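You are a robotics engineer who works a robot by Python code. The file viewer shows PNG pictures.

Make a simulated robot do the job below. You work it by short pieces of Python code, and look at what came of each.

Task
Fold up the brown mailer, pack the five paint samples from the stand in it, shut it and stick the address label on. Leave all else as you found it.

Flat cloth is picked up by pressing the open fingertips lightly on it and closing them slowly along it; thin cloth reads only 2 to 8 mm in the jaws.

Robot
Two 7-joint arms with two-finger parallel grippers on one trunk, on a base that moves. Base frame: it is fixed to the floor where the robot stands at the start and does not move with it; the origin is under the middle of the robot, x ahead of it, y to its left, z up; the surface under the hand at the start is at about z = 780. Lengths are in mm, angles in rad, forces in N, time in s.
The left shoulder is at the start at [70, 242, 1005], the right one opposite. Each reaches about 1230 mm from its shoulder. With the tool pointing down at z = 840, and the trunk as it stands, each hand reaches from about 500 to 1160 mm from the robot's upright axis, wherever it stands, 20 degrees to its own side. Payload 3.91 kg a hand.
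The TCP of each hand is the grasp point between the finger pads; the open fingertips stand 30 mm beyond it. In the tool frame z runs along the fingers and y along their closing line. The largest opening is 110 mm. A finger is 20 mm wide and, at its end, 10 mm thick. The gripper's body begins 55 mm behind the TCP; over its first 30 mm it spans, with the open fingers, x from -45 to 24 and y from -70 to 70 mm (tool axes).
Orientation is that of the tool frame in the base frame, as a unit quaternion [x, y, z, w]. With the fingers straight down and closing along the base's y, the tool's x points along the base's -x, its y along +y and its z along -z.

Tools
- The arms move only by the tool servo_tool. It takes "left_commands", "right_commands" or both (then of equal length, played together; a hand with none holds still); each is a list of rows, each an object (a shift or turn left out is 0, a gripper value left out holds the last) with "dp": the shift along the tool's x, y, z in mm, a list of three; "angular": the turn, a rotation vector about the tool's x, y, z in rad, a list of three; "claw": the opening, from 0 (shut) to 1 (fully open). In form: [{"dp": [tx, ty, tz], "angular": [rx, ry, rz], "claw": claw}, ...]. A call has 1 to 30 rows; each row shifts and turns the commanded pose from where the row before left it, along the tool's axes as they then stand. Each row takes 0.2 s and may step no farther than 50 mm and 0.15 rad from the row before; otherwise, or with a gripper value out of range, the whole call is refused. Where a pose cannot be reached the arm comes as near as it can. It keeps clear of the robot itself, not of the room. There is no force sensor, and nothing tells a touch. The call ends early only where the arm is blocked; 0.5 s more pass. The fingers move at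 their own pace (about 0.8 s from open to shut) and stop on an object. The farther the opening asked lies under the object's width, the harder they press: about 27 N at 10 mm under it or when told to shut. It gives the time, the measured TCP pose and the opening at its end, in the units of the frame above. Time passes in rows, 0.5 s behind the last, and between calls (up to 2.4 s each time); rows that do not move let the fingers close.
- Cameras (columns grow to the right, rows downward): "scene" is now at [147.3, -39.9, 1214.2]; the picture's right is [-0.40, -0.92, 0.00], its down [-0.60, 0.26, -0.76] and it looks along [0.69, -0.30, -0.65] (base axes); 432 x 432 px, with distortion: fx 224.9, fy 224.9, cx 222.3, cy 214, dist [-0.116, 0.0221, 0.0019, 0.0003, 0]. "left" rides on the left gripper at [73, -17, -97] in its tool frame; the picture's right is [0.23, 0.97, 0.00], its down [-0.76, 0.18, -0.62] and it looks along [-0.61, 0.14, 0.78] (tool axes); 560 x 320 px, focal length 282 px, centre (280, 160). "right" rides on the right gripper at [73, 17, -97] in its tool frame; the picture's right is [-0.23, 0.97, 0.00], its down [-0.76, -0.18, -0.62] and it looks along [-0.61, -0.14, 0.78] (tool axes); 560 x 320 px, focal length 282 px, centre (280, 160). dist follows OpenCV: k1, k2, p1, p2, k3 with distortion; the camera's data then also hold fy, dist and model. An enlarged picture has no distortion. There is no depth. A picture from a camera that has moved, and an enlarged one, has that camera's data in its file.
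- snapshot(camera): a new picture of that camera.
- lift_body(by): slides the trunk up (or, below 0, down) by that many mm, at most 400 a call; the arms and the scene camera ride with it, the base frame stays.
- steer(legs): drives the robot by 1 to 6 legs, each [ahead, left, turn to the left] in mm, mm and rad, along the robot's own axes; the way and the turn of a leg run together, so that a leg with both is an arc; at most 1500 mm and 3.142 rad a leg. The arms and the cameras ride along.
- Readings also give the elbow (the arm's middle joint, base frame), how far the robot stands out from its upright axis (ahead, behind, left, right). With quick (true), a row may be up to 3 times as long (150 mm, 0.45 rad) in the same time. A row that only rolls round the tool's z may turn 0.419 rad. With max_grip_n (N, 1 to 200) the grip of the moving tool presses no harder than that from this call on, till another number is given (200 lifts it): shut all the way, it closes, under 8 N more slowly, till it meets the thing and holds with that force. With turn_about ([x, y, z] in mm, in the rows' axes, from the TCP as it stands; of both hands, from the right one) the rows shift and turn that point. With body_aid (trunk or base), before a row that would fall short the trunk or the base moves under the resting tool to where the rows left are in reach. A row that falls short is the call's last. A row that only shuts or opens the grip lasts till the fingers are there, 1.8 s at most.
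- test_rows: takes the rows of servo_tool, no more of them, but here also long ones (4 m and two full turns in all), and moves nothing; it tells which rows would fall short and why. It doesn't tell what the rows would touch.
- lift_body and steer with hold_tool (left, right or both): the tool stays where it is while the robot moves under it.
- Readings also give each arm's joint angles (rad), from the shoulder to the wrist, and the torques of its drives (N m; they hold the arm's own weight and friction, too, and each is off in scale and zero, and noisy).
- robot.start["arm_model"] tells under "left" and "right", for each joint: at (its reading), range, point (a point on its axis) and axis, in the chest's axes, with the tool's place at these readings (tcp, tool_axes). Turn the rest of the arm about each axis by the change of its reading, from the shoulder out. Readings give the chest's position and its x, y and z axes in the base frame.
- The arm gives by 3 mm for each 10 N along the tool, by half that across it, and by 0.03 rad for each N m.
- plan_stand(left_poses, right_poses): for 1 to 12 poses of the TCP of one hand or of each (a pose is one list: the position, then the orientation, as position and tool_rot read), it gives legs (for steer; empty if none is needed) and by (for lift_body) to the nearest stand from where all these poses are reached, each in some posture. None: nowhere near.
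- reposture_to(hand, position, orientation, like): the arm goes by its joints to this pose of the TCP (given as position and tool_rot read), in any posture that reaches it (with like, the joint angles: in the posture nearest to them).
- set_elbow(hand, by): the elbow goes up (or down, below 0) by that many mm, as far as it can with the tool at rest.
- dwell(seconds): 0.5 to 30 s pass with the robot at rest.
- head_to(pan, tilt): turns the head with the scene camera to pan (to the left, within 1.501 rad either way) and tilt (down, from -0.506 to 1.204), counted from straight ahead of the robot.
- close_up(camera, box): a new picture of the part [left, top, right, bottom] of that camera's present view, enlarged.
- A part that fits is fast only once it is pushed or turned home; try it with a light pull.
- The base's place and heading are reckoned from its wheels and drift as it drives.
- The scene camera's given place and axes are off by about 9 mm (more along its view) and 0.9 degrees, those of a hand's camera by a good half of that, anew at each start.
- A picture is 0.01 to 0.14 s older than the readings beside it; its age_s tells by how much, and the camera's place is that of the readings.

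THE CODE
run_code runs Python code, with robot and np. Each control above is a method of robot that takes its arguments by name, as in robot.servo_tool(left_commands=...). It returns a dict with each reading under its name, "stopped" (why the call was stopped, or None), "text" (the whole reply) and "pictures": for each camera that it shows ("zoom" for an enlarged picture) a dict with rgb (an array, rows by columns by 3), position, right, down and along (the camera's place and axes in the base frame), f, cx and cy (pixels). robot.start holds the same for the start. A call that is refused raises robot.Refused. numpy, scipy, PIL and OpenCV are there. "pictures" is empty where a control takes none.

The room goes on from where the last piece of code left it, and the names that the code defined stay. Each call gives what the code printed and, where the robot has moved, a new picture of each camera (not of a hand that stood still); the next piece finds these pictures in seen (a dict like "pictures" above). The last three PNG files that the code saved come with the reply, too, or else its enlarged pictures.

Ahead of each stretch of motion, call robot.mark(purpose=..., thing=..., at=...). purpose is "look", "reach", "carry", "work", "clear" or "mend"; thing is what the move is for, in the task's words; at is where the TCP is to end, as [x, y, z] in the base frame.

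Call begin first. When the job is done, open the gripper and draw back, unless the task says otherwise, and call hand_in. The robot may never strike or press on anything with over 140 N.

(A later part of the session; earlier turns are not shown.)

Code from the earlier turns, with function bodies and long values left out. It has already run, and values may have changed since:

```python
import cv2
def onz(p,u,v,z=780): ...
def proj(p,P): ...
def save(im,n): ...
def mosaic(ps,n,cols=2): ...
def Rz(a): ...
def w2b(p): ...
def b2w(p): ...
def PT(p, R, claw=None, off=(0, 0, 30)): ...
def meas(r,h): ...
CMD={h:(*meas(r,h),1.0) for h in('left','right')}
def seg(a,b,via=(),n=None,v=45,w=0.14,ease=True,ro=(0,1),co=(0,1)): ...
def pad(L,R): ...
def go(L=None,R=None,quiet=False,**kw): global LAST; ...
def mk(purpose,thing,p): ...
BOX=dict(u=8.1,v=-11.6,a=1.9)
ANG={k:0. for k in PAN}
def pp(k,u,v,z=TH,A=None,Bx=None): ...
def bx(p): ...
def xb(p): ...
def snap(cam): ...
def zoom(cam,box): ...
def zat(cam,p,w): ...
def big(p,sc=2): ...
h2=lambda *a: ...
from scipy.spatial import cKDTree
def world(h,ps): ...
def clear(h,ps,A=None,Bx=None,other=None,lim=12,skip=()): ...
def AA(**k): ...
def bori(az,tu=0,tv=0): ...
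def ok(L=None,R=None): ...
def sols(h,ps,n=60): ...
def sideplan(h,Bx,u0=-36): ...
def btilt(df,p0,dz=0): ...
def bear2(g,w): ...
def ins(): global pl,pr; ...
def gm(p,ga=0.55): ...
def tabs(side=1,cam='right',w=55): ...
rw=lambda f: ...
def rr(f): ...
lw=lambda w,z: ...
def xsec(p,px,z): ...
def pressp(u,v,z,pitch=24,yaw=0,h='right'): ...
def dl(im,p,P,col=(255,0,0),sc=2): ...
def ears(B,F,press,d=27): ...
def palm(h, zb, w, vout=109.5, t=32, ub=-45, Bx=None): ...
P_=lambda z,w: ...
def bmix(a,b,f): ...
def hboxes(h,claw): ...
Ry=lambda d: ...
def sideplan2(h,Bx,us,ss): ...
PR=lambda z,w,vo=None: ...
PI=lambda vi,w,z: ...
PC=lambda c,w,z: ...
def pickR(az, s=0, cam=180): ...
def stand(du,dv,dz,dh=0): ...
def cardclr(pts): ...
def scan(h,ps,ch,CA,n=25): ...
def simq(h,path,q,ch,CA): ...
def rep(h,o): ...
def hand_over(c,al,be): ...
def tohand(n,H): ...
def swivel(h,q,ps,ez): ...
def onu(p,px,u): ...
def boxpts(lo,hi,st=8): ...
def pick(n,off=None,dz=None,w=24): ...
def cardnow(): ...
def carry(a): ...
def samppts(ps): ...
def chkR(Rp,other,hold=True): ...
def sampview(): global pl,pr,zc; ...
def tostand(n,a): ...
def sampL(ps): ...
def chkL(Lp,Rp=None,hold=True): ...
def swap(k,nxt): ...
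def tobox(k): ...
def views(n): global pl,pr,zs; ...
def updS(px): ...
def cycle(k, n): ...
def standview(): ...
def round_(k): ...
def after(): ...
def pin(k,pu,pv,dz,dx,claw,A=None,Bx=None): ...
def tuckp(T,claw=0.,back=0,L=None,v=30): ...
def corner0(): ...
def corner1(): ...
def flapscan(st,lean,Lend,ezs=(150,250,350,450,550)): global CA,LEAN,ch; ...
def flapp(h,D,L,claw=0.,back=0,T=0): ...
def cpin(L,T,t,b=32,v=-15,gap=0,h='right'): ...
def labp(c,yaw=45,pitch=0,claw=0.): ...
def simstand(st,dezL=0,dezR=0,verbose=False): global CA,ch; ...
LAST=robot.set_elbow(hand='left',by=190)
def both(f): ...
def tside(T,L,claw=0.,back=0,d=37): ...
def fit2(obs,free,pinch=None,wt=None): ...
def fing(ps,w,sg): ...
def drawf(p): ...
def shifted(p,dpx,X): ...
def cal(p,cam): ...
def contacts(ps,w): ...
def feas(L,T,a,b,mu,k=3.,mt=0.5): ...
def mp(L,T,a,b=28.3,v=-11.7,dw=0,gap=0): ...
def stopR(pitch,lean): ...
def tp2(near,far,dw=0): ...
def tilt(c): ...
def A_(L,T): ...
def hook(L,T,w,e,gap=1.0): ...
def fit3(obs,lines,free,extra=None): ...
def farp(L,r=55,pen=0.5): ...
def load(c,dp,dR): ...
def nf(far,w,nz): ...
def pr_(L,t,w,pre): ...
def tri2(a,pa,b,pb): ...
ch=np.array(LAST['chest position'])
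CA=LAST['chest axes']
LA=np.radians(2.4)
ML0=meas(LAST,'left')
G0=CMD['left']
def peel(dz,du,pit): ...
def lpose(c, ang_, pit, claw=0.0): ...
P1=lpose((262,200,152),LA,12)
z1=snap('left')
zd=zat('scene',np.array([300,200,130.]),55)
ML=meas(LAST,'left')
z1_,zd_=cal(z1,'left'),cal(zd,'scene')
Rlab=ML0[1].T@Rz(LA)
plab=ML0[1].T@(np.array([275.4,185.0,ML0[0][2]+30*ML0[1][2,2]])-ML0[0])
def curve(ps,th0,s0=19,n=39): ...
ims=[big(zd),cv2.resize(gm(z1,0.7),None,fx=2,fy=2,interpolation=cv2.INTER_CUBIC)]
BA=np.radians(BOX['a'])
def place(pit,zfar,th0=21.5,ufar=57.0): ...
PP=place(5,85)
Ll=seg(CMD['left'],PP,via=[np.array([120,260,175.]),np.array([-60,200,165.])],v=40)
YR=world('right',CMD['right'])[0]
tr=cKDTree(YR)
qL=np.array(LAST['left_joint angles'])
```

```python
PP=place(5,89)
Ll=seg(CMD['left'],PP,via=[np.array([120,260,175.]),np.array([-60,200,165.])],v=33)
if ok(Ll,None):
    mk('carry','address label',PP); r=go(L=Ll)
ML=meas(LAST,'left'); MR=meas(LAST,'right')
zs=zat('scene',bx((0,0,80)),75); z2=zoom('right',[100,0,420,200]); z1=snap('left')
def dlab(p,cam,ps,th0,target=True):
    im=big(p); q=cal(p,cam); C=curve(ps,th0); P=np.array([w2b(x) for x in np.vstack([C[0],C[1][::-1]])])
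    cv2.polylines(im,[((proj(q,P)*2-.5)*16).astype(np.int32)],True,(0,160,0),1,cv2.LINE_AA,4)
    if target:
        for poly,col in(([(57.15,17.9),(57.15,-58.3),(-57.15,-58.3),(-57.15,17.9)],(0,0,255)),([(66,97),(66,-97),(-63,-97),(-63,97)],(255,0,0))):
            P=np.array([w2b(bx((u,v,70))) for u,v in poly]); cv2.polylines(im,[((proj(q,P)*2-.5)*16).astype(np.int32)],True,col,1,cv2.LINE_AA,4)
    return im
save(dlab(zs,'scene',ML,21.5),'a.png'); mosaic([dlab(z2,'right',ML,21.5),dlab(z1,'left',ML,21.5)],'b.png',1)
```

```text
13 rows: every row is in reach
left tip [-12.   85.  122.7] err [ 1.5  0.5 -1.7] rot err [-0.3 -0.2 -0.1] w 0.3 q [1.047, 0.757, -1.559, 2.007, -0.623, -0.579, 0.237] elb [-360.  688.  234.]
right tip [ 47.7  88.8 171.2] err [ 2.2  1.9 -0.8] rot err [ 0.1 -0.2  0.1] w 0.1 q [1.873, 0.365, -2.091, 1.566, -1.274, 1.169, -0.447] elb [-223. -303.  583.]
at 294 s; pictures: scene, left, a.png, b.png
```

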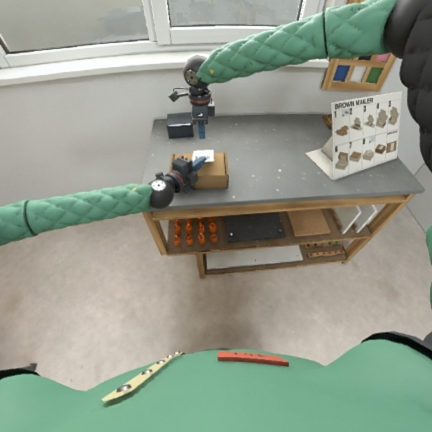

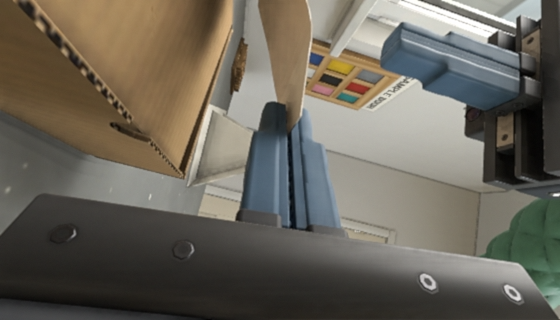

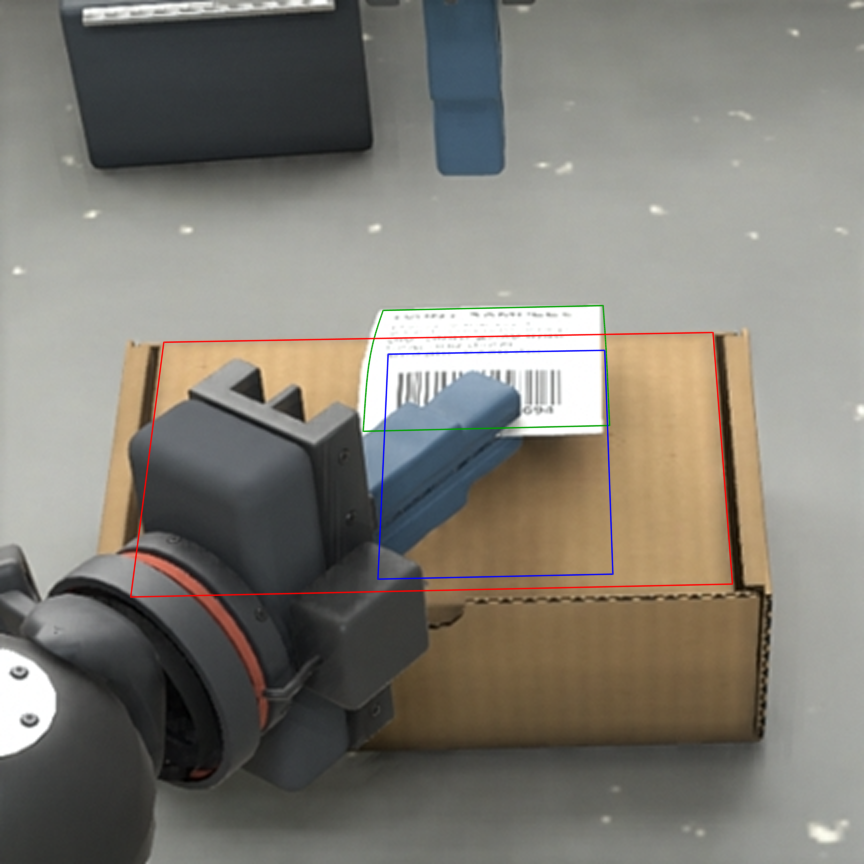

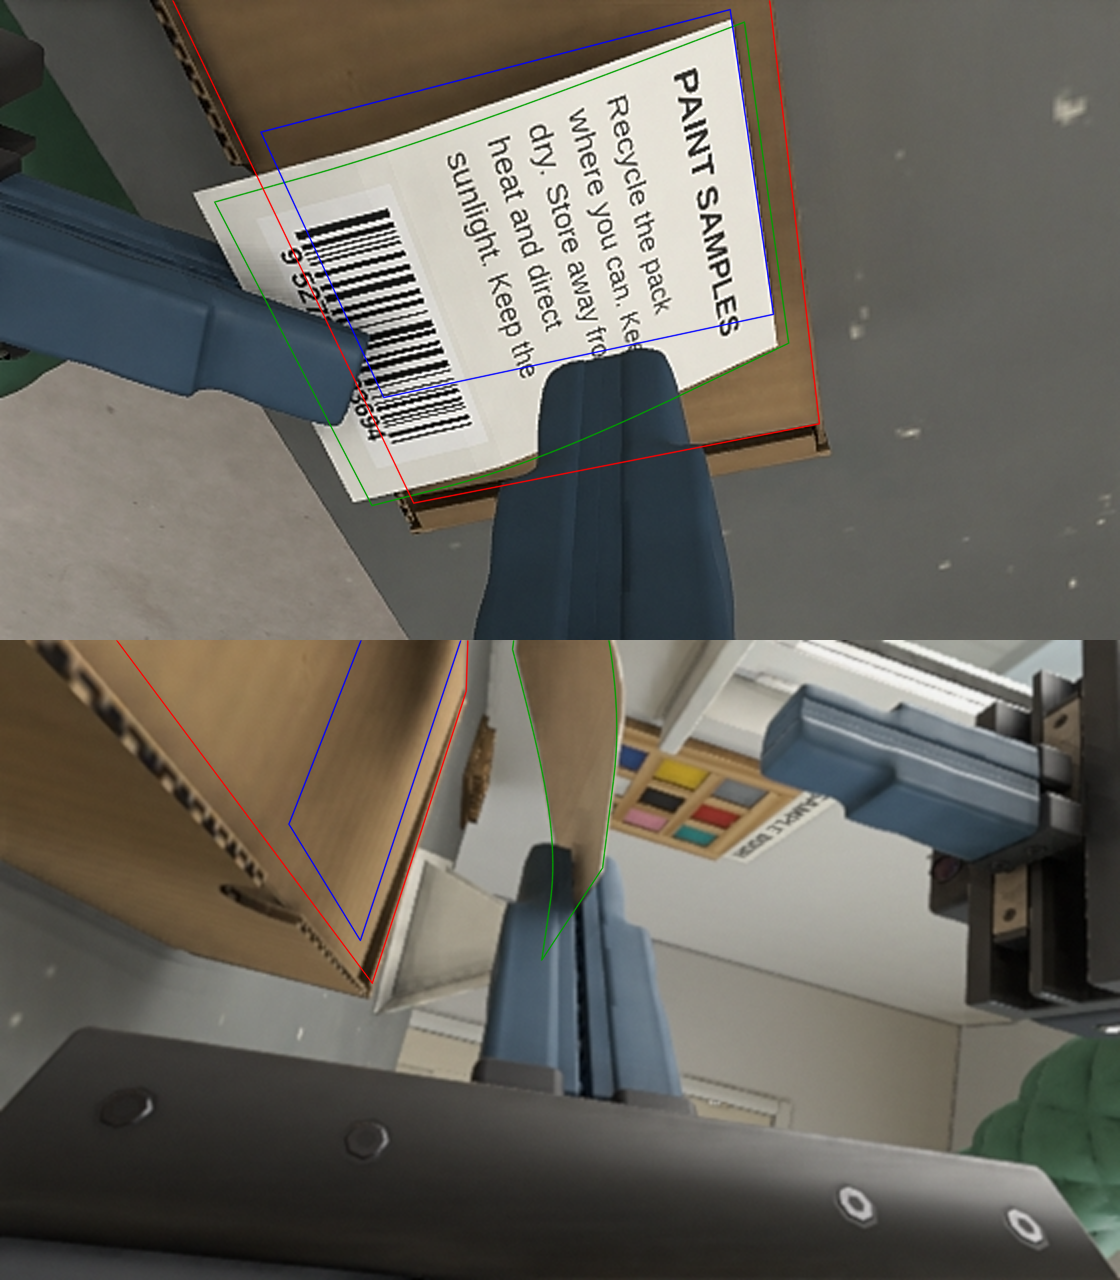

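```python
plab=plab+Rlab@np.array([-3.2,1.5,0]); ERRL=ML[0]-CMD['left'][0]; ERR=MR[0]-CMD['right'][0]
def near_at(u,z,pit):
    ps=lpose((0,0,0),BA,pit); o=ps[0]+ps[1]@plab; t=ps[0]+30*ps[1][:,2]; d=bx((u,-20.2,0))-o; d[2]=z-t[2]
    return (ps[0]+d,ps[1],0.)
Pa=place(5,71,ufar=56.8); oa=xb(Pa[0]+Pa[1]@plab); za=(Pa[0]+30*Pa[1][:,2])[2]; print(oa,za)
keys=[place(5,82,ufar=56.8),place(5,74,ufar=56.8),near_at(oa[0]-1.6,za-4,5.5),near_at(-53.6,95,7),near_at(-55,89,8.5),near_at(-55.6,85.5,9.5)]
for a in keys: print(xb(a[0]+30*a[1][:,2]).round(1),xb(a[0]+a[1]@plab).round(1),clear('left',a,lim=15))
Ll=[(a[0]-ERRL*[0.7,1,0.6],a[1],0.) for a in keys]
def rp(u,z,w=0,t=1.): 
    c=PT(bx((u,-20.2,z)),bori(90,t,0),w/110); return (c[0]-ERR*[1,1,0],c[1],c[2])
Rr=[CMD['right']]+seg(CMD['right'],rp(18,105),n=5)
print(clear('right',rp(15,68),other=keys[-1],skip=('L',)))
if ok(Ll,Rr):
    mk('carry','address label',Ll[-1]); r=go(L=Ll,R=Rr)
ML=meas(LAST,'left'); MR=meas(LAST,'right')
zs=zat('scene',bx((0,0,70)),70); z2=snap('right'); z1=snap('left')
save(dlab(zs,'scene',ML,-3),'a.png'); mosaic([dlab(z2,'right',ML,-3),big(z1)],'b.png',1)
```

```text
[-50.3  -20.72 107.45] 105.87978044370765
[-33.6 -25.1 116.9] [-50.3 -20.7 118.4] {}
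[-33.6 -25.1 108.9] [-50.3 -20.7 110.4] {'F': ('cam', 12.9), 'Fel': ('cam', 13.8), 'Ol': ('cam', 10.5), 'Sl': ('cam', 13.2)}
[-35.2 -24.6 101.9] [-51.9 -20.2 103.6] {'F': ('cam', 12.6), 'Fel': ('cam', 12.8), 'Ol': ('cam', 10.1), 'Sl': ('cam', 13.3)}
[-36.9 -24.6  95. ] [-53.6 -20.2  97.1] {'F': ('fing', 13.1), 'L': ('fing', 12.5), 'T': ('fing', 13.2), 'Fel': ('cam', 14.3), 'Ol': ('cam', 11.8), 'Sl': ('cam', 14.7)}
[-38.4 -24.6  89. ] [-55.  -20.2  91.6] {'F': ('fing', 7.8), 'L': ('fing', 7.0), 'T': ('fing', 7.6), 'Ol': ('cam', 12.7)}
[-39.1 -24.6  85.5] [-55.6 -20.2  88.4] {'F': ('fing', 4.9), 'L': ('fing', 3.8), 'T': ('fing', 4.4), 'Ol': ('cam', 13.3)}
{}
6 rows: every row is in reach
left tip [-17.   84.3  86.6] err [-0.1  1.2 -0. ] rot err [-0.1 -0.1 -0. ] w 0.3 q [1.037, 0.747, -1.587, 1.983, -0.574, -0.571, 0.241] elb [-358.  685.  226.]
right tip [ 41.1  85.3 105. ] err [1.9 2.2 0. ] rot err [ 0.  -0.1  0.1] w 0.1 q [1.815, 0.354, -2.138, 1.574, -1.344, 1.087, -0.41] elb [-214. -298.  551.]
at 295 s; pictures: scene, right, left, a.png, b.png
```

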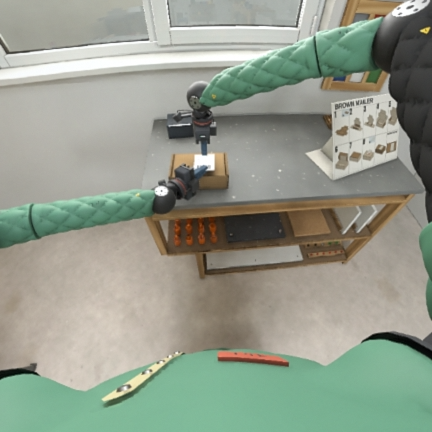

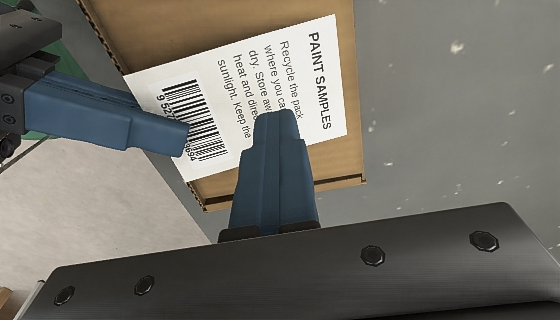

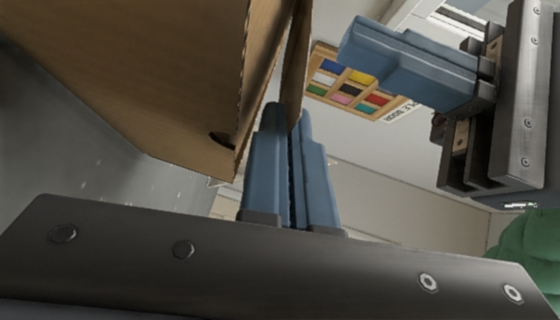

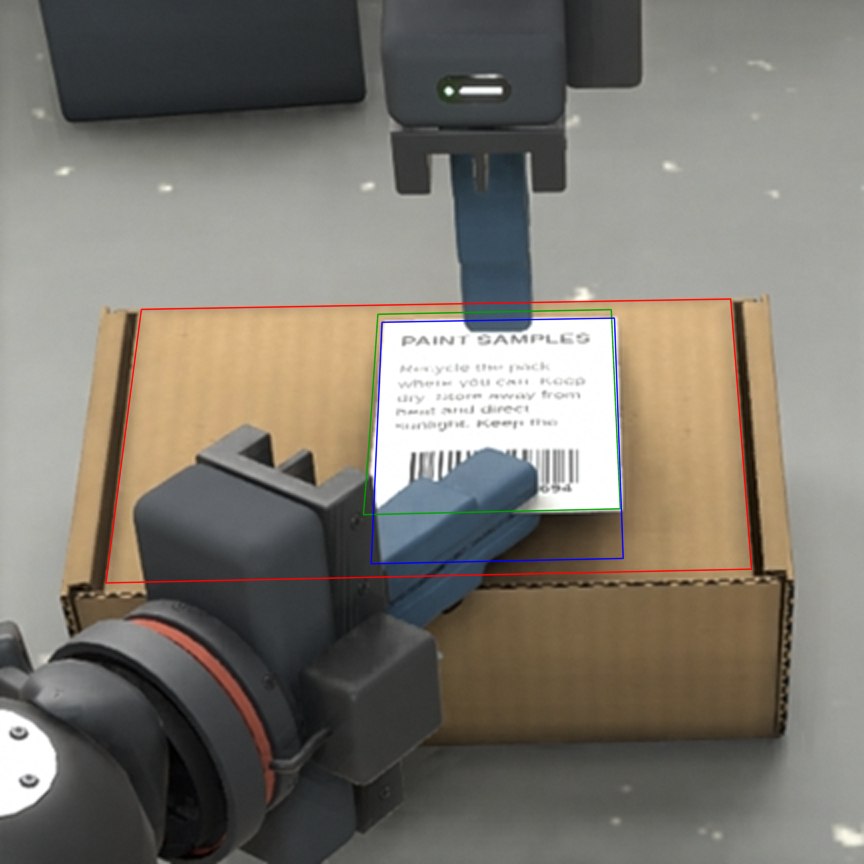

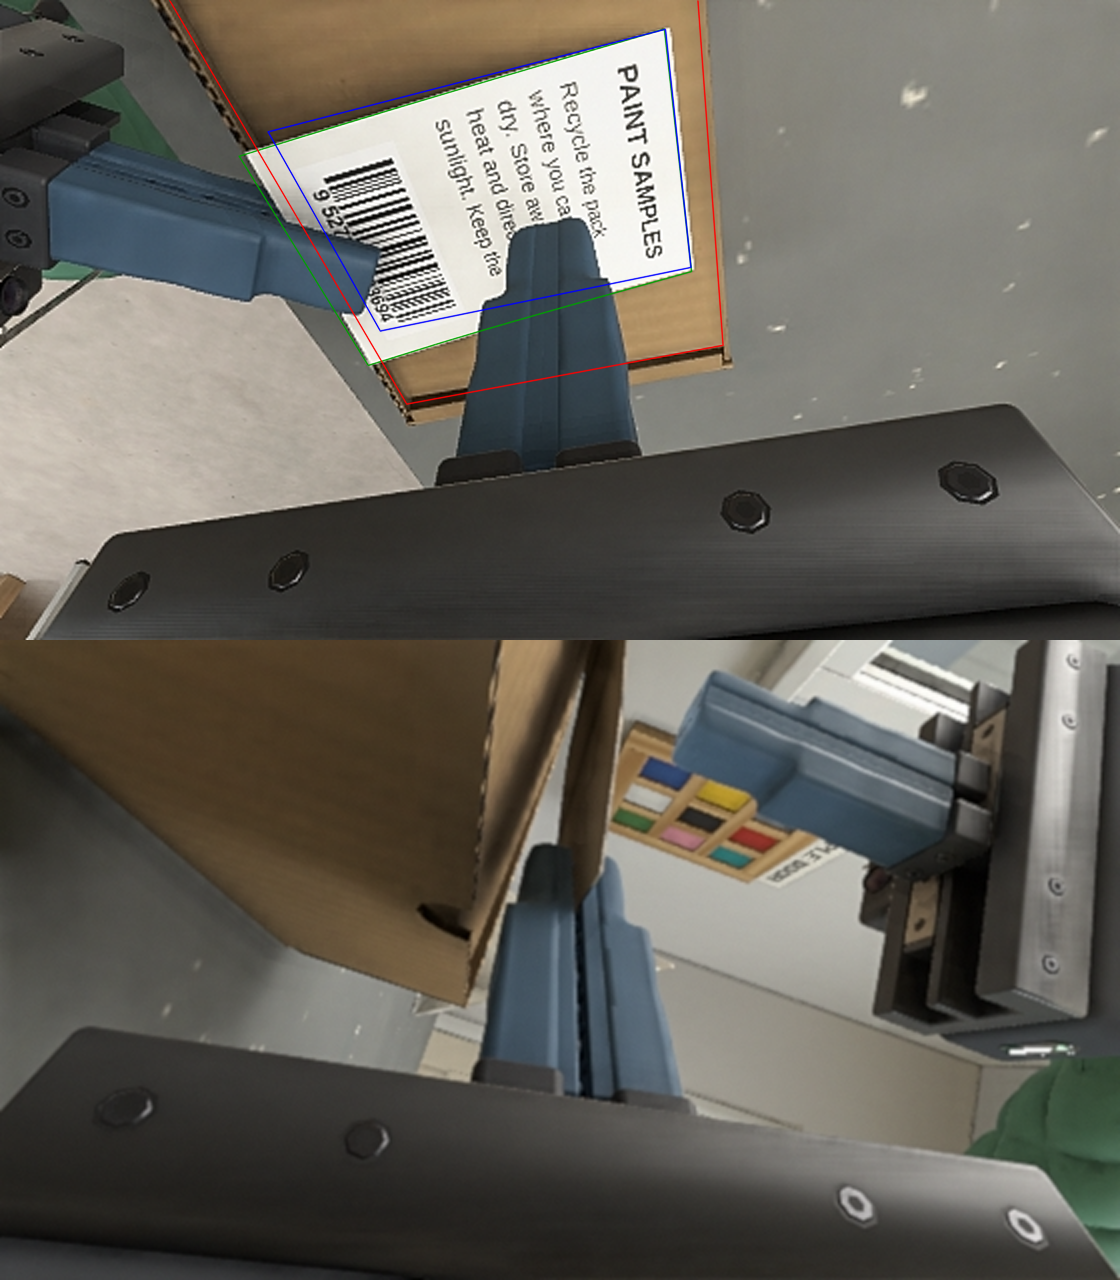

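```python
ERR=MR[0]-CMD['right'][0]
Rr=[rp(27,96),rp(36,84),rp(40,74),rp(40,69),rp(40,67)]
l0=CMD['left']; ub=Rz(BA)@np.array([1.,0,0]); back=-l0[1][:,2]*[1,1,0]; back/=np.linalg.norm(back)
l1=(l0[0]+ub*1.0,l0[1],0.); l2=(l0[0]+ub*1.8+[0,0,4],l0[1],0.1)
Ll=[l0]*3+[l1]*3+[l2]*2+[(l2[0]+back*d+[0,0,dz],l0[1],c) for d,dz,c in[(8,0,.1),(22,0,.1),(42,2,.1),(68,7,.1),(92,12,.45),(110,16,.8),(118,18,1.)]]
for a in Ll[5:]: print(xb(a[0]+30*a[1][:,2]).round(1),clear('left',a,lim=15,other=Rr[-1]))
Lp,Rp=pad(Ll,Rr)
if ok(Lp,Rp):
    mk('work','address label',Rr[-1]); r=go(L=Lp,R=Rp)
ML=meas(LAST,'left'); MR=meas(LAST,'right')
def dtar(p,cam):
    im=big(p); q=cal(p,cam)
    for poly,col in(([(57.15,17.9),(57.15,-58.3),(-57.15,-58.3),(-57.15,17.9)],(0,0,255)),([(66,97),(66,-97),(-63,-97),(-63,97)],(255,0,0))):
        P=np.array([w2b(bx((u,v,70))) for u,v in poly]); cv2.polylines(im,[((proj(q,P)*2-.5)*16).astype(np.int32)],True,col,1,cv2.LINE_AA,4)
    return im
zs=zat('scene',bx((0,0,70)),70); z2=snap('right'); z1=zoom('left',[140,0,400,150])
save(dtar(zs,'scene'),'a.png'); mosaic([dtar(z2,'right'),big(z1)],'b.png',1)
```

```text
[-39.1 -25.2  86.5] {'F': ('fing', 5.8), 'L': ('fing', 4.8), 'T': ('fing', 5.4), 'Ol': ('cam', 12.9)}
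[-38.3 -25.2  90.5] {'F': ('fing', 4.4), 'L': ('fing', 3.4), 'T': ('fing', 4.0), 'Ol': ('cam', 12.7)}
[-38.3 -25.2  90.5] {'F': ('fing', 4.4), 'L': ('fing', 3.4), 'T': ('fing', 4.0), 'Ol': ('cam', 12.7)}
[-44.6 -20.3  90.5] {'F': ('fing', 4.0), 'L': ('fing', 4.0), 'T': ('fing', 4.0)}
[-55.6 -11.7  90.5] {'F': ('tip', 6.2), 'L': ('tip', 4.4), 'T': ('tip', 6.1)}
[-71.5   0.5  92.5] {'F': ('tip', 6.2), 'L': ('tip', 7.9), 'T': ('tip', 7.9)}
[-92.   16.5  97.5] {}
[-111.    31.2  102.5] {}
[-125.2   42.2  106.5] {}
[-131.5   47.1  108.5] {}
15 rows: every row is in reach
left tip [-105.4  159.6  107.4] err [-1.1 -0.8 -1.2] rot err [-0.2 -0.2  0. ] w 109.8 q [0.991, 0.949, -1.593, 2.199, -0.635, -0.593, 0.253] elb [-434.  764.  254.]
right tip [60.9 83.  70.5] err [-0.4  1.4  3.5] rot err [ 0.  -0.1  0.1] w 0.1 q [1.759, 0.332, -2.14, 1.494, -1.354, 1.073, -0.452] elb [-205. -290.  522.]
at 299 s; pictures: scene, right, left, a.png, b.png
```

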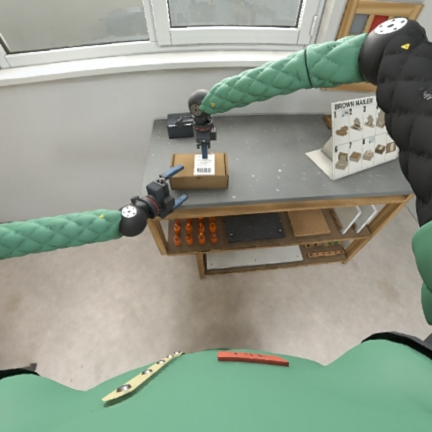

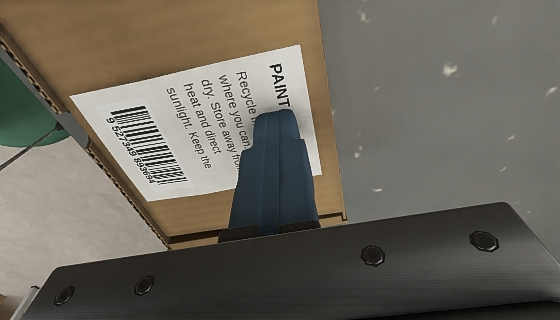

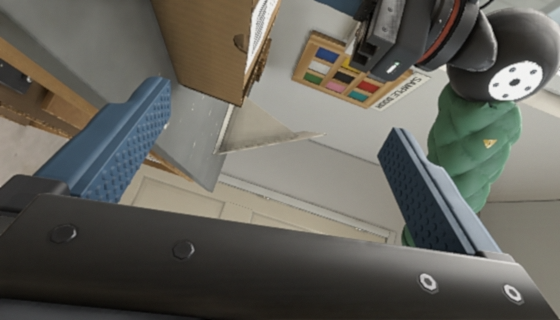

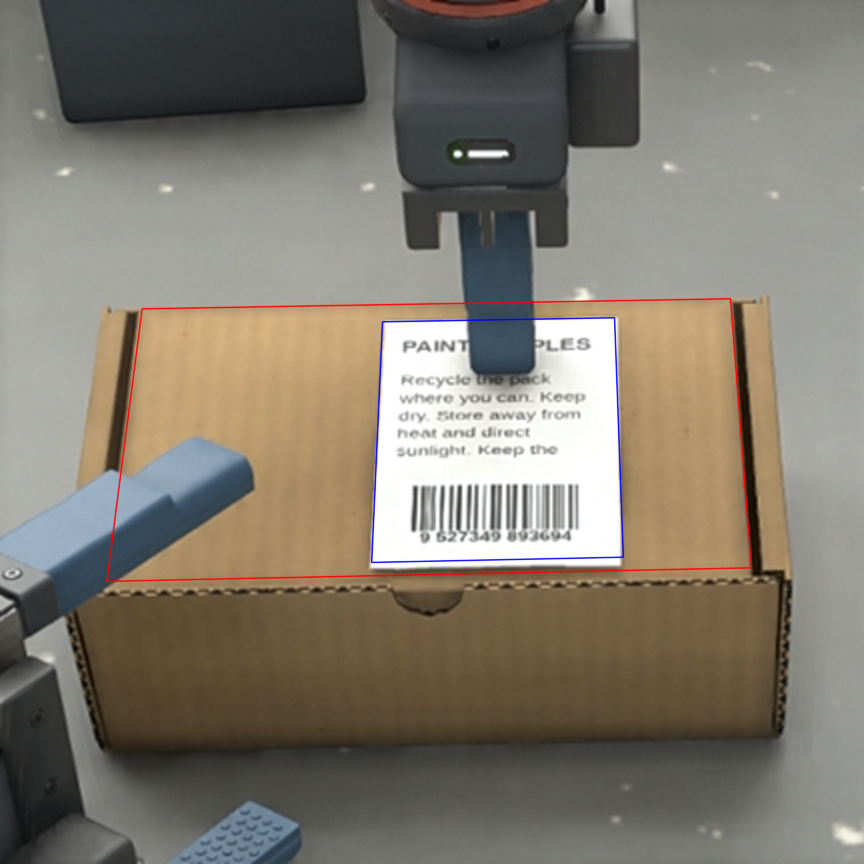

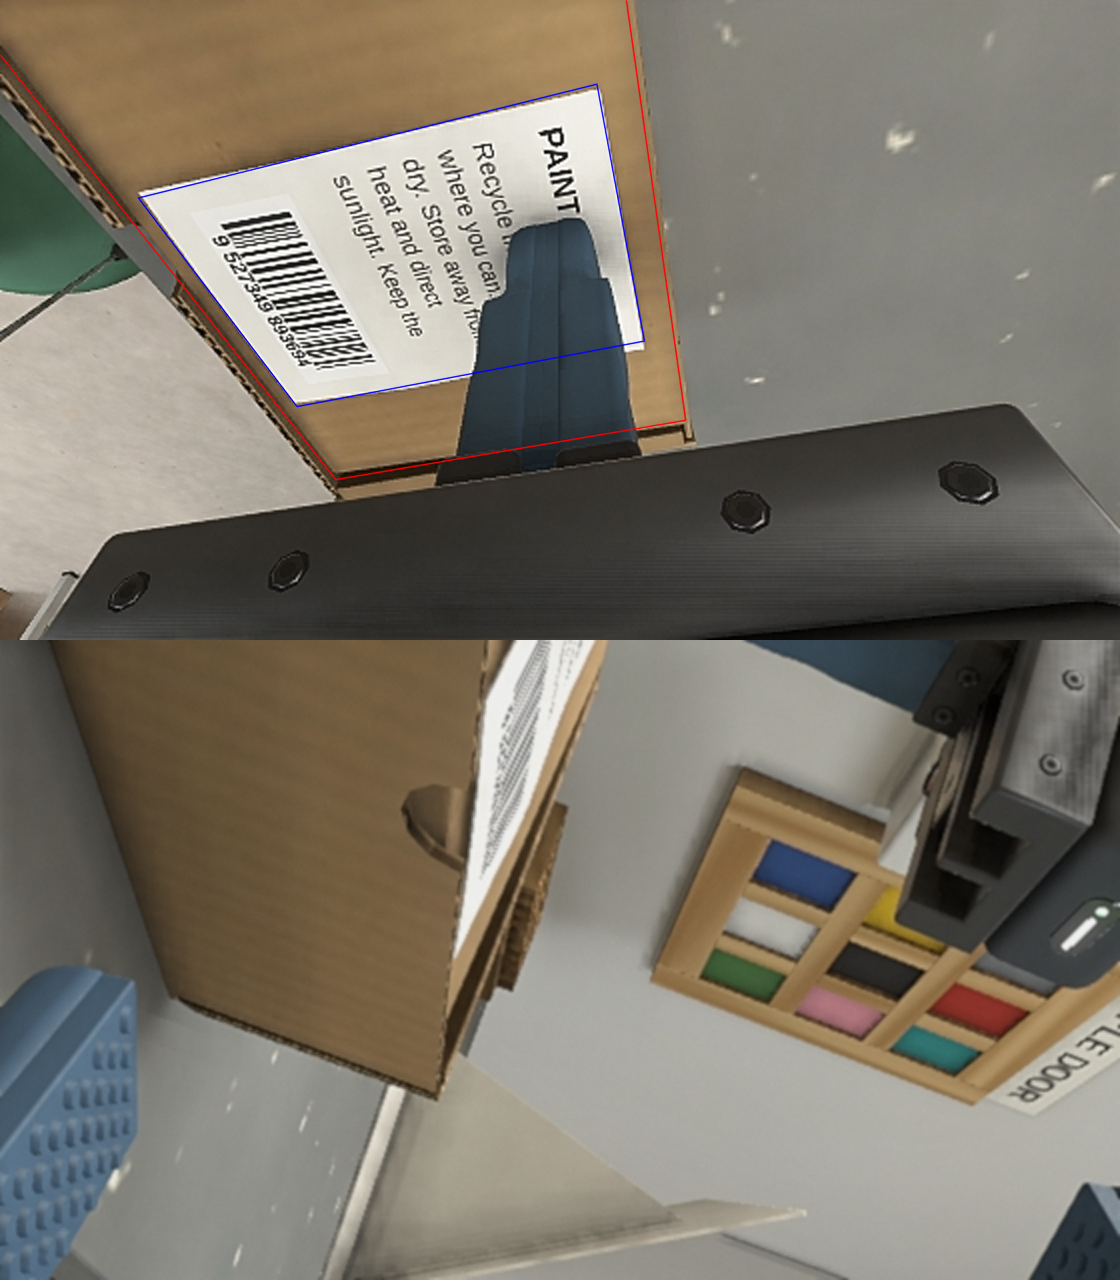

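```python
ERR=np.array([0.7,1.8,0])
Rr=[]
for s in [0.06,0.17,0.29,0.41,0.53,0.65,0.77,0.89,1.0,1.0]:
    w=94*s; fi=39.5+7.5*s; c=fi-w/2; Rr.append(rp(c,66.6-1.2*s,w,1.+0.5*s))
print(CMD['right'][0].round(1),[c[0].round(1) for c in Rr[:2]],clear('right',Rr[-1],other=CMD['left'],skip=('L',)))
if ok(None,Rr):
    mk('work','address label',Rr[-1]); r=go(R=Rr)
zs=zat('scene',bx((0,0,70)),70); z2=snap('right'); z1=zoom('left',[140,0,400,150])
save(dtar(zs,'scene'),'a.png'); mosaic([dtar(z2,'right'),big(z1)],'b.png',1)
```

```text
[60.8 81.6 97. ] [array([59.1, 82.1, 96.5]), array([54.8, 82.4, 96.4])] {'F': ('tip', 7.7), 'B': ('tip', 8.5), 'T': ('tip', 4.2)}
10 rows: every row is in reach
left tip [-105.   159.7  107.1] err [-0.8 -0.8 -1.5] rot err [-0.2 -0.2  0. ] w 109.8 q [0.986, 0.949, -1.593, 2.197, -0.642, -0.592, 0.257] elb [-434.  764.  254.]
right tip [24.1 85.4 67.7] err [1.  1.3 2.3] rot err [-0.1 -0.9  0. ] w 93.7 q [1.785, 0.351, -2.168, 1.607, -1.412, 1.033, -0.351] elb [-208. -299.  537.]
at 301 s; pictures: scene, right, a.png, b.png
```

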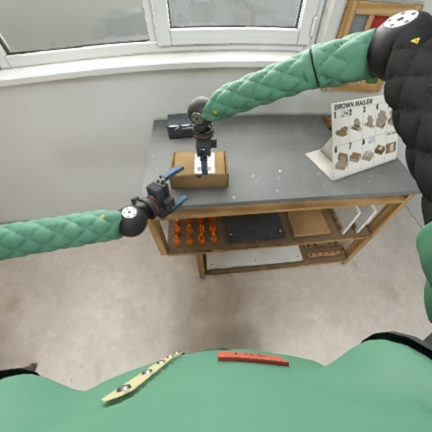

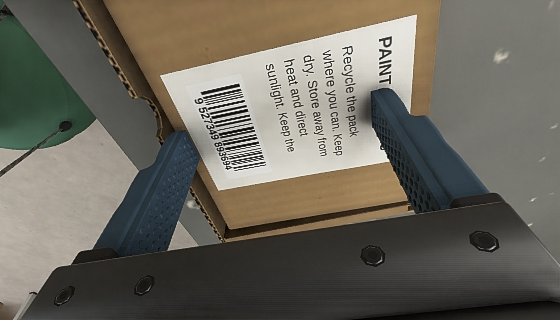

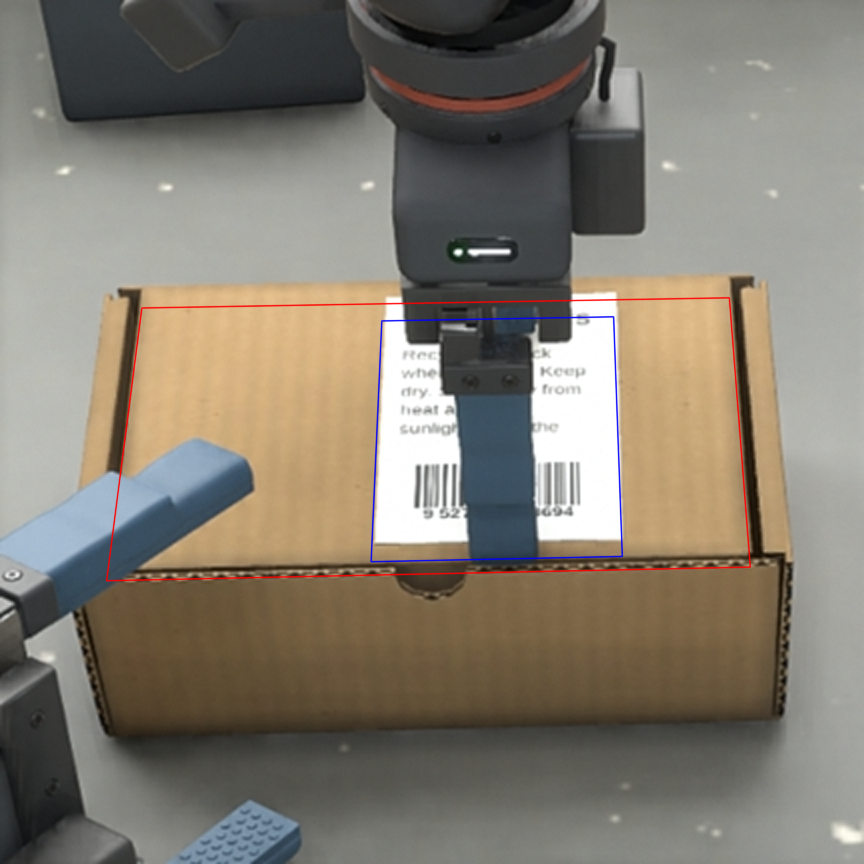

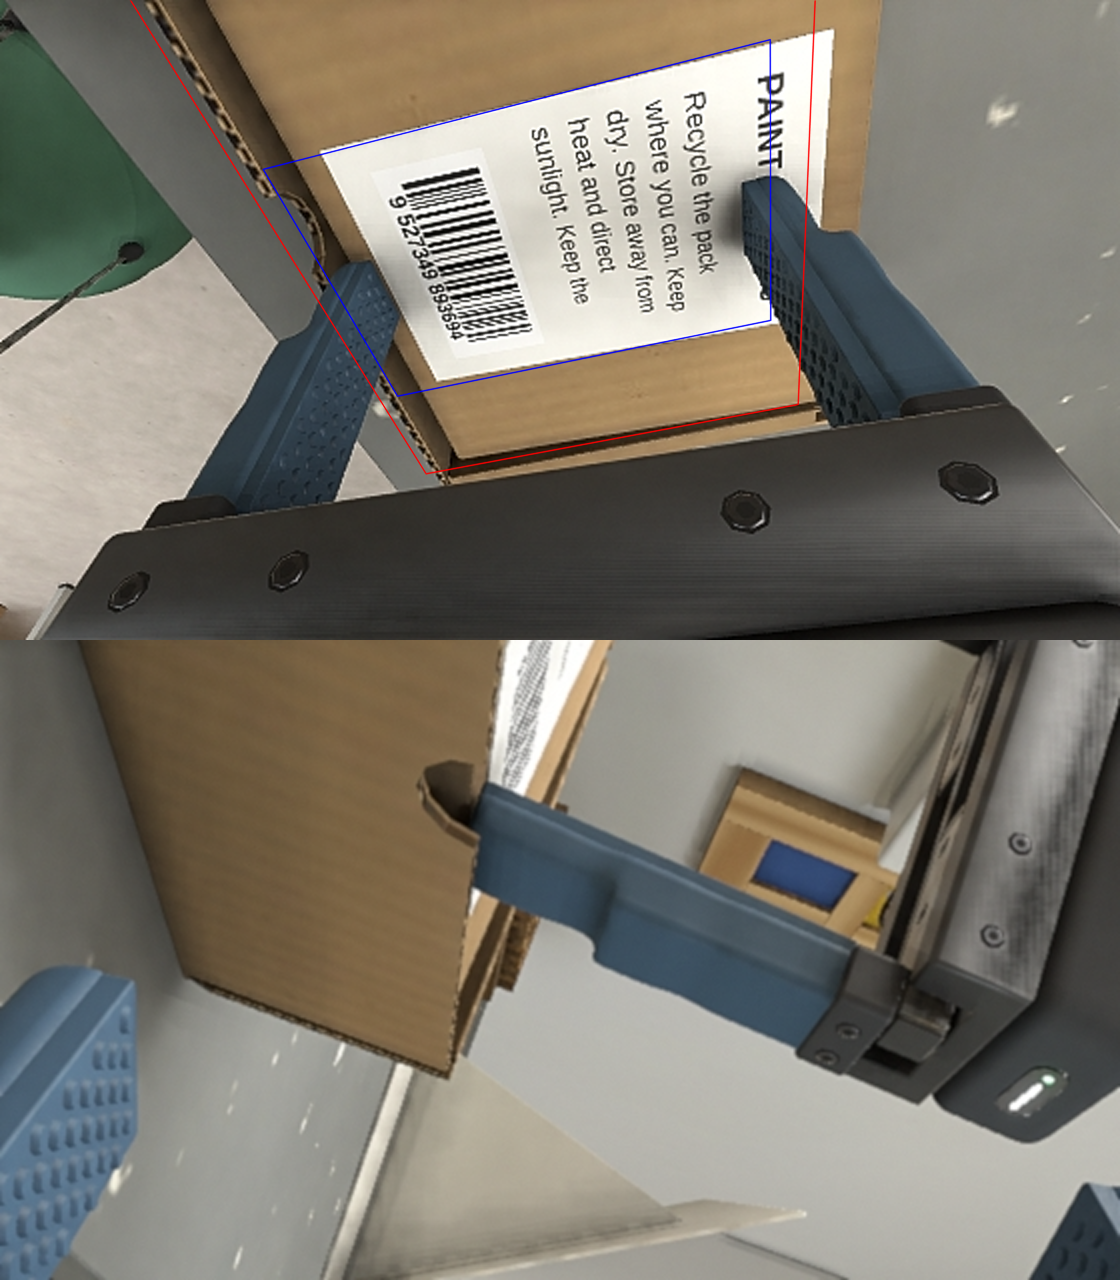

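```python
ML=meas(LAST,'left'); MR=meas(LAST,'right')
zs_,z2_,z1_=cal(zs,'scene'),cal(z2,'right'),cal(z1,'left')
obs=[(zs_,'F',(-134,-105,0),h2(781,566)),(zs_,'F',(-66.5,105,0),h2(116,738)),(zs_,'F',(-66.5,-105,0),h2(776,719)),(zs_,'Ol',(67.5,176,0),h2(104,295)),(zs_,'Or',(67.5,-176,0),h2(768,283)),
(zs_,'B',(133,105,0),h2(118,289)),(zs_,'B',(133,-105,0),h2(754,276)),(z2_,'L',(262,-97,0),h2(457,456))]
lines=[(z2_,'L',(262,-97,0),(262,97,0),h2(212,0)),(z2_,'L',(133,-97,0),(133,97,0),h2(880,10)),(z2_,'L',(133,-97,0),(133,97,0),h2(862,220)),(z2_,'F',(-134,-105,3),(-134,105,3),h2(158,0))]
fit3(obs,lines,['u','v','a','B','L'])
W_=93.7; contacts(MR,W_); print(xb(pp('L',262,0,0)), xb(MR[0]+MR[1]@[0,-W_/2,29.5]),xb(MR[0]+MR[1]@[0,W_/2,29.5]))
z3=zat('scene',bx((40,-95,70)),30); z4=zat('scene',bx((40,95,70)),30); save(np.hstack([big(z4),big(z3)]),'a.png')
```

```text
{'u': 30.5, 'v': 105.4, 'a': -3.0, 'B': 84.6, 'L': 97.4} res [-0.9 -0.1  1.  -0.5 -1.6  0.2  0.9  0.4 -0.8  0.2  1.4 -0.4 -0.9 -0.1  1.9  0.3 -0.   0.9  1.7  0.2]
1 L [163.7 -20.5  -1.8]  1 T [258.8 -20.5  99.7]  
-1 L [257.4 -20.2  -1. ]  -1 T [259.6 -20.2   6. ]  
[-56.72   0.    65.02] [-52.16 -20.19  66.22] [ 41.45 -20.49  70.23]
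at 301 s; pictures: a.png
```

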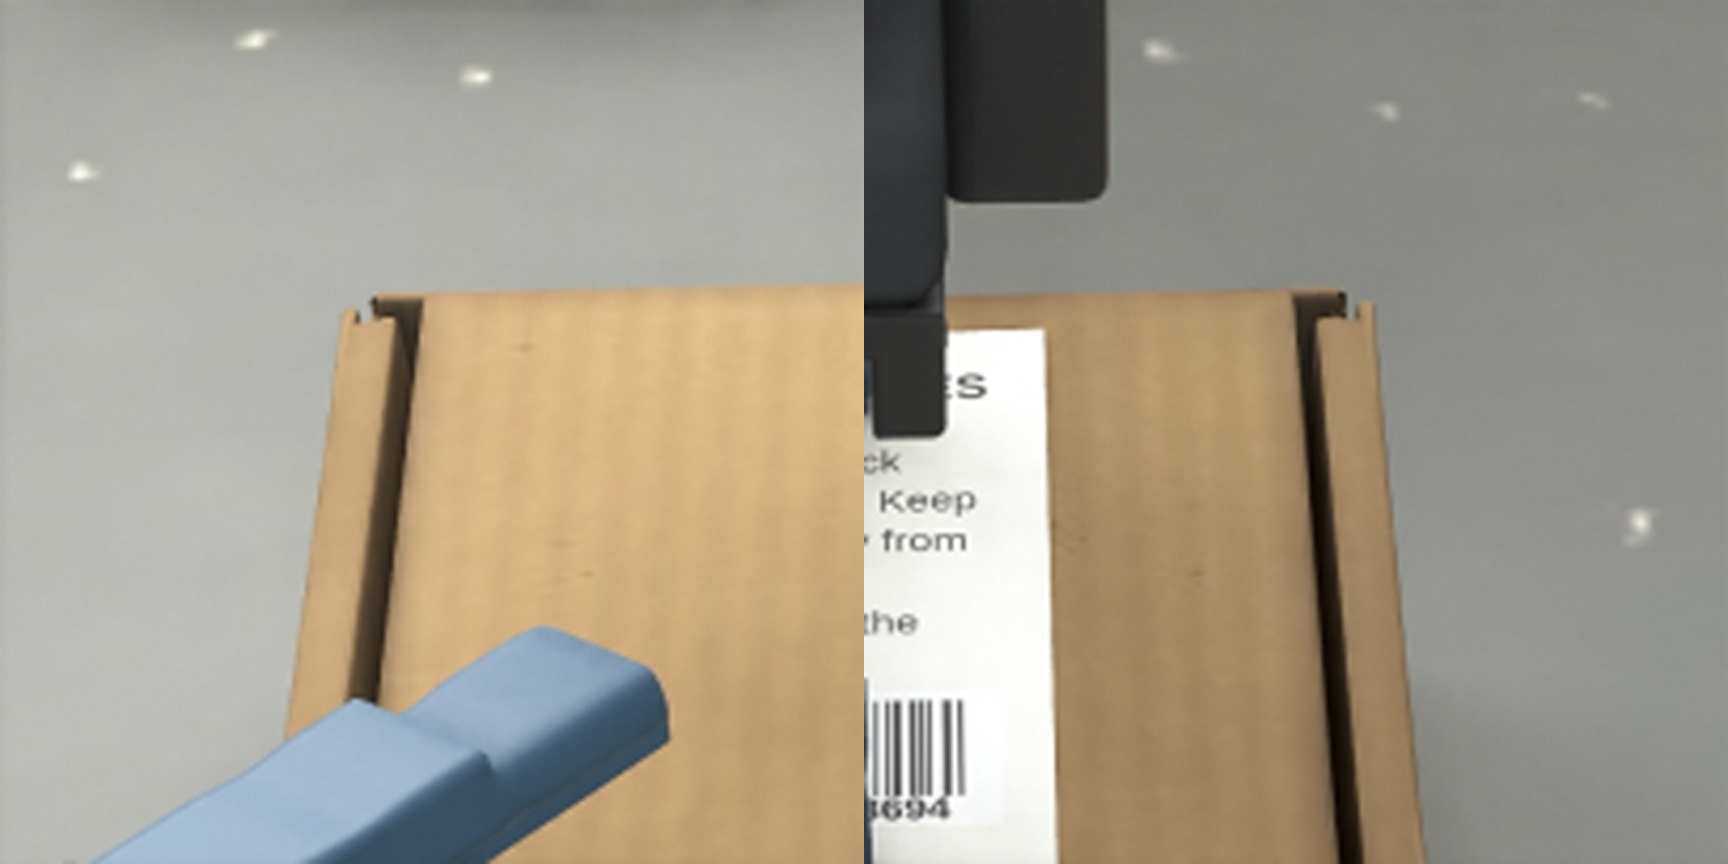

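```python
ERR=np.array([1.0,1.3,0]); VB=-20.3
def fr(fu,fz,t): 
    f=np.array([fu,fz]); n=f-94*np.array([np.cos(np.radians(t)),np.sin(np.radians(t))]); c=tp2(n,f); return (c[0],c[1],CMD['right'][2])
c=CMD['right']; fc=xb(c[0]+ERR+c[1]@[0,47,29.5]); print(fc)
Rr=[fr(fc[0],fc[2]-1,-2),fr(fc[0]-1,64.8,-5.5),fr(fc[0]-4,64.6,-5.5),fr(fc[0]-7,64.6,-5.5),fr(fc[0]-9.5,64.6,-5.5)]
if ok(None,Rr):
    mk('mend','mailer lid',Rr[-1]); r=go(R=Rr)
zs=zat('scene',bx((0,0,70)),70); z2=snap('right')
save(big(zs),'a.png'); save(big(z2),'b.png')
```

```text
[ 41.1  -20.47  67.13]
5 rows: every row is in reach
left tip [-105.2  159.7  107.2] err [-1.  -0.7 -1.4] rot err [-0.2 -0.2  0. ] w 109.8 q [0.986, 0.949, -1.593, 2.196, -0.642, -0.592, 0.257] elb [-434.  764.  254.]
right tip [16.8 87.3 74.2] err [2.7 2.7 5.6] rot err [ 0.1 -1.7 -0.2] w 94.4 q [1.763, 0.358, -2.129, 1.567, -1.304, 1.107, -0.435] elb [-210. -301.  524.]
at 302 s; pictures: scene, right, a.png, b.png
```

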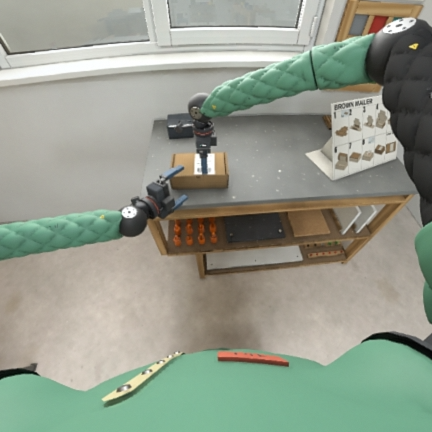

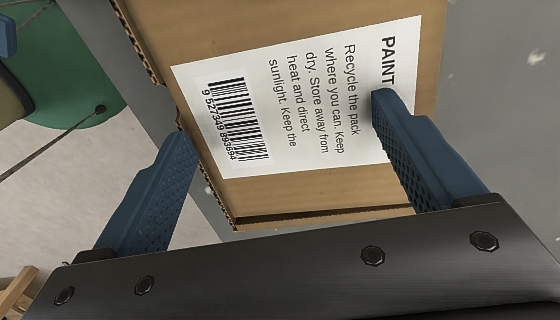

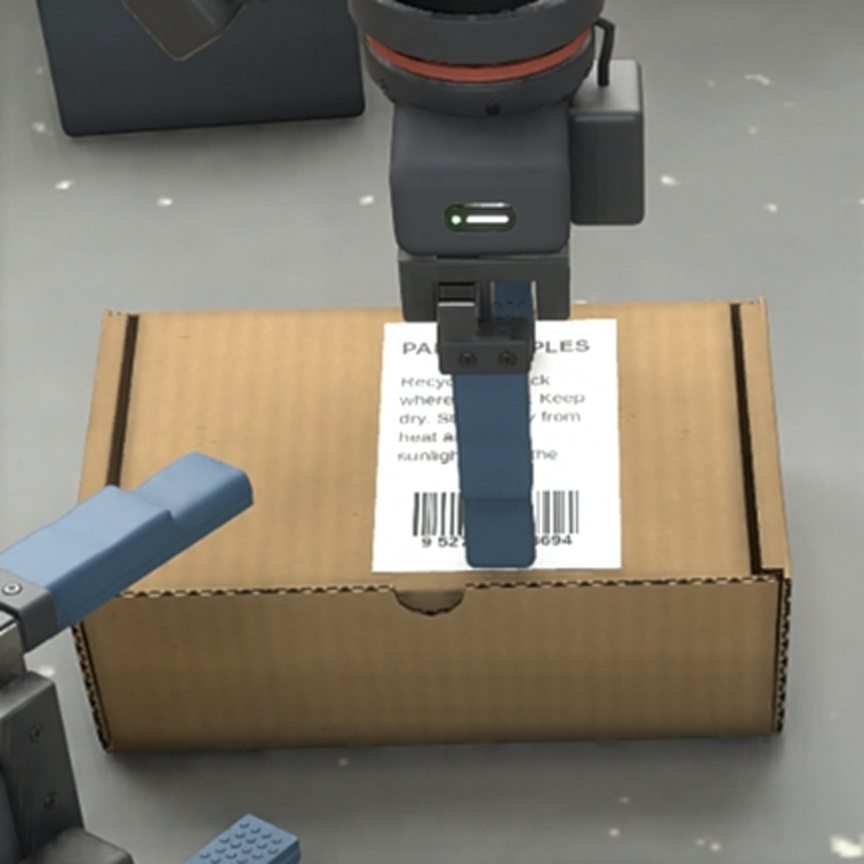

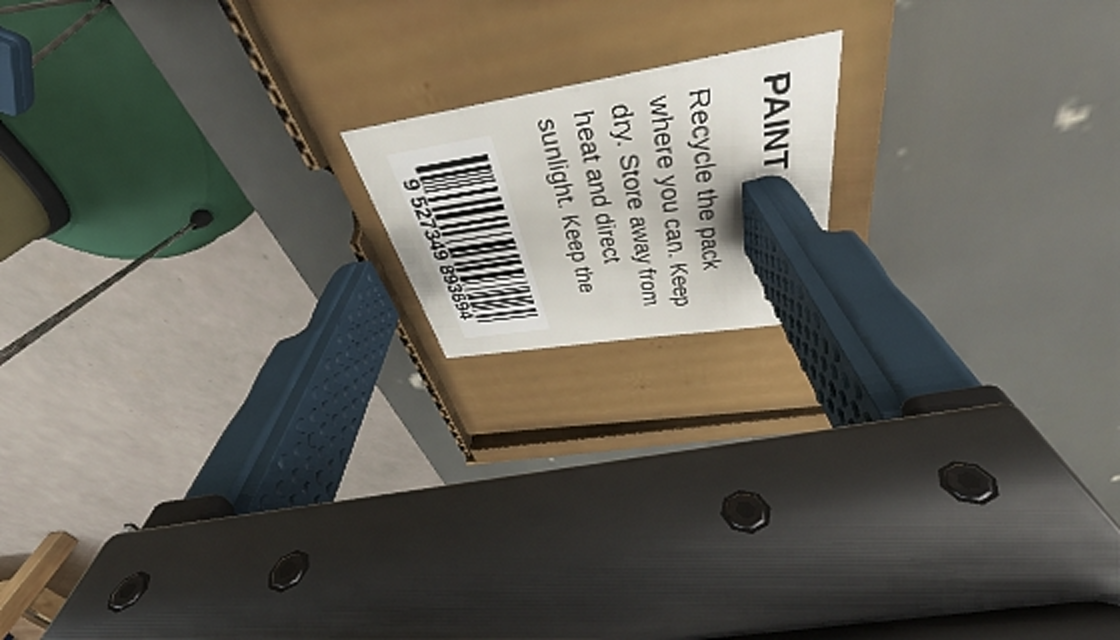

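```python
zs_,z2_=cal(zs,'scene'),cal(z2,'right')
obs=[(zs_,'F',(-134,-105,0),h2(779,582)),(zs_,'F',(-66.5,105,0),h2(114,752)),(zs_,'F',(-66.5,-105,0),h2(774,733)),(zs_,'Ol',(67.5,176,0),h2(104,310)),(zs_,'Or',(67.5,-176,0),h2(766,297))]
ANG.update(B=90,L=92); fit3(obs,[],['u','v','a'])
for px in[(385,323),(616,319),(621,568),(372,572)]: print(xb(b2w(onz(zs_,*h2(*px),780+(70.5 if px[1]<400 else 66.5)))).round(1))
ERR=np.array([1.0,1.8,0]); zs_f=lambda u:68.65+0.041*u
c=CMD['right']
Rr=[(c[0]+[0,0,8],c[1],c[2]),(c[0]+[3,0,15],c[1],0.55),rp(6,82,20,0),rp(11,79,0,1.5),rp(12,zs_f(12)+6,0,2.3)]
us=[12,-8,-28,-46]
for i,u in enumerate(us):
    if i: Rr+=[rp(us[i-1]-2,zs_f(us[i-1])+6,0,2.3),rp(u,zs_f(u)+7,0,2.3)]
    Rr+=[rp(u,zs_f(u)-3.5,0,2.3),rp(u,zs_f(u)-4,0,2.3)]
RE=PT(bx((-60,-50,215)),bori(90,0,0),1.)
up=rp(us[-1],zs_f(us[-1])+10,0,2.3); Rr+=[up]+seg(up,RE,via=[up[0]+[0,0,70]],n=6,co=(0.15,1))
print(len(Rr),[clear('right',a,other=CMD['left'],skip=('L',),lim=5) for a in Rr])
if ok(None,Rr):
    mk('work','address label',Rr[-8]); r=go(R=Rr[:-7])
    print(xb(meas(LAST,'right')[0]))
```

```text
{'u': 30.2, 'v': 105.5, 'a': -2.9} res [-0.5 -0.6  1.5 -0.1 -1.1  0.3  0.6  0.5 -0.5  0.4]
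[57.1 16.9 70.5]
[ 56.7 -59.4  70.5]
[-58.3 -57.6  66.5]
[-57.4  18.5  66.5]
26 [{}, {}, {}, {}, {}, {}, {}, {}, {}, {}, {}, {}, {}, {}, {}, {}, {}, {'T': ('tip', 4.6)}, {'T': ('tip', 4.6)}, {}, {}, {}, {}, {}, {}, {}]
26 rows: every row is in reach
left tip [-105.6  159.8  107.4] err [-1.3 -0.7 -1.2] rot err [-0.2 -0.2  0. ] w 109.8 q [0.99, 0.949, -1.593, 2.197, -0.639, -0.592, 0.255] elb [-434.  764.  254.]
right tip [-17.4  88.   66.8] err [0.5 2.1 4.1] rot err [0.1 0.2 0.1] w 0.0 q [1.81, 0.368, -2.185, 1.712, -1.445, 1.014, -0.271] elb [-216. -308.  543.]
[-47.75 -19.92  96.8 ]
at 306 s; pictures: scene, right
```

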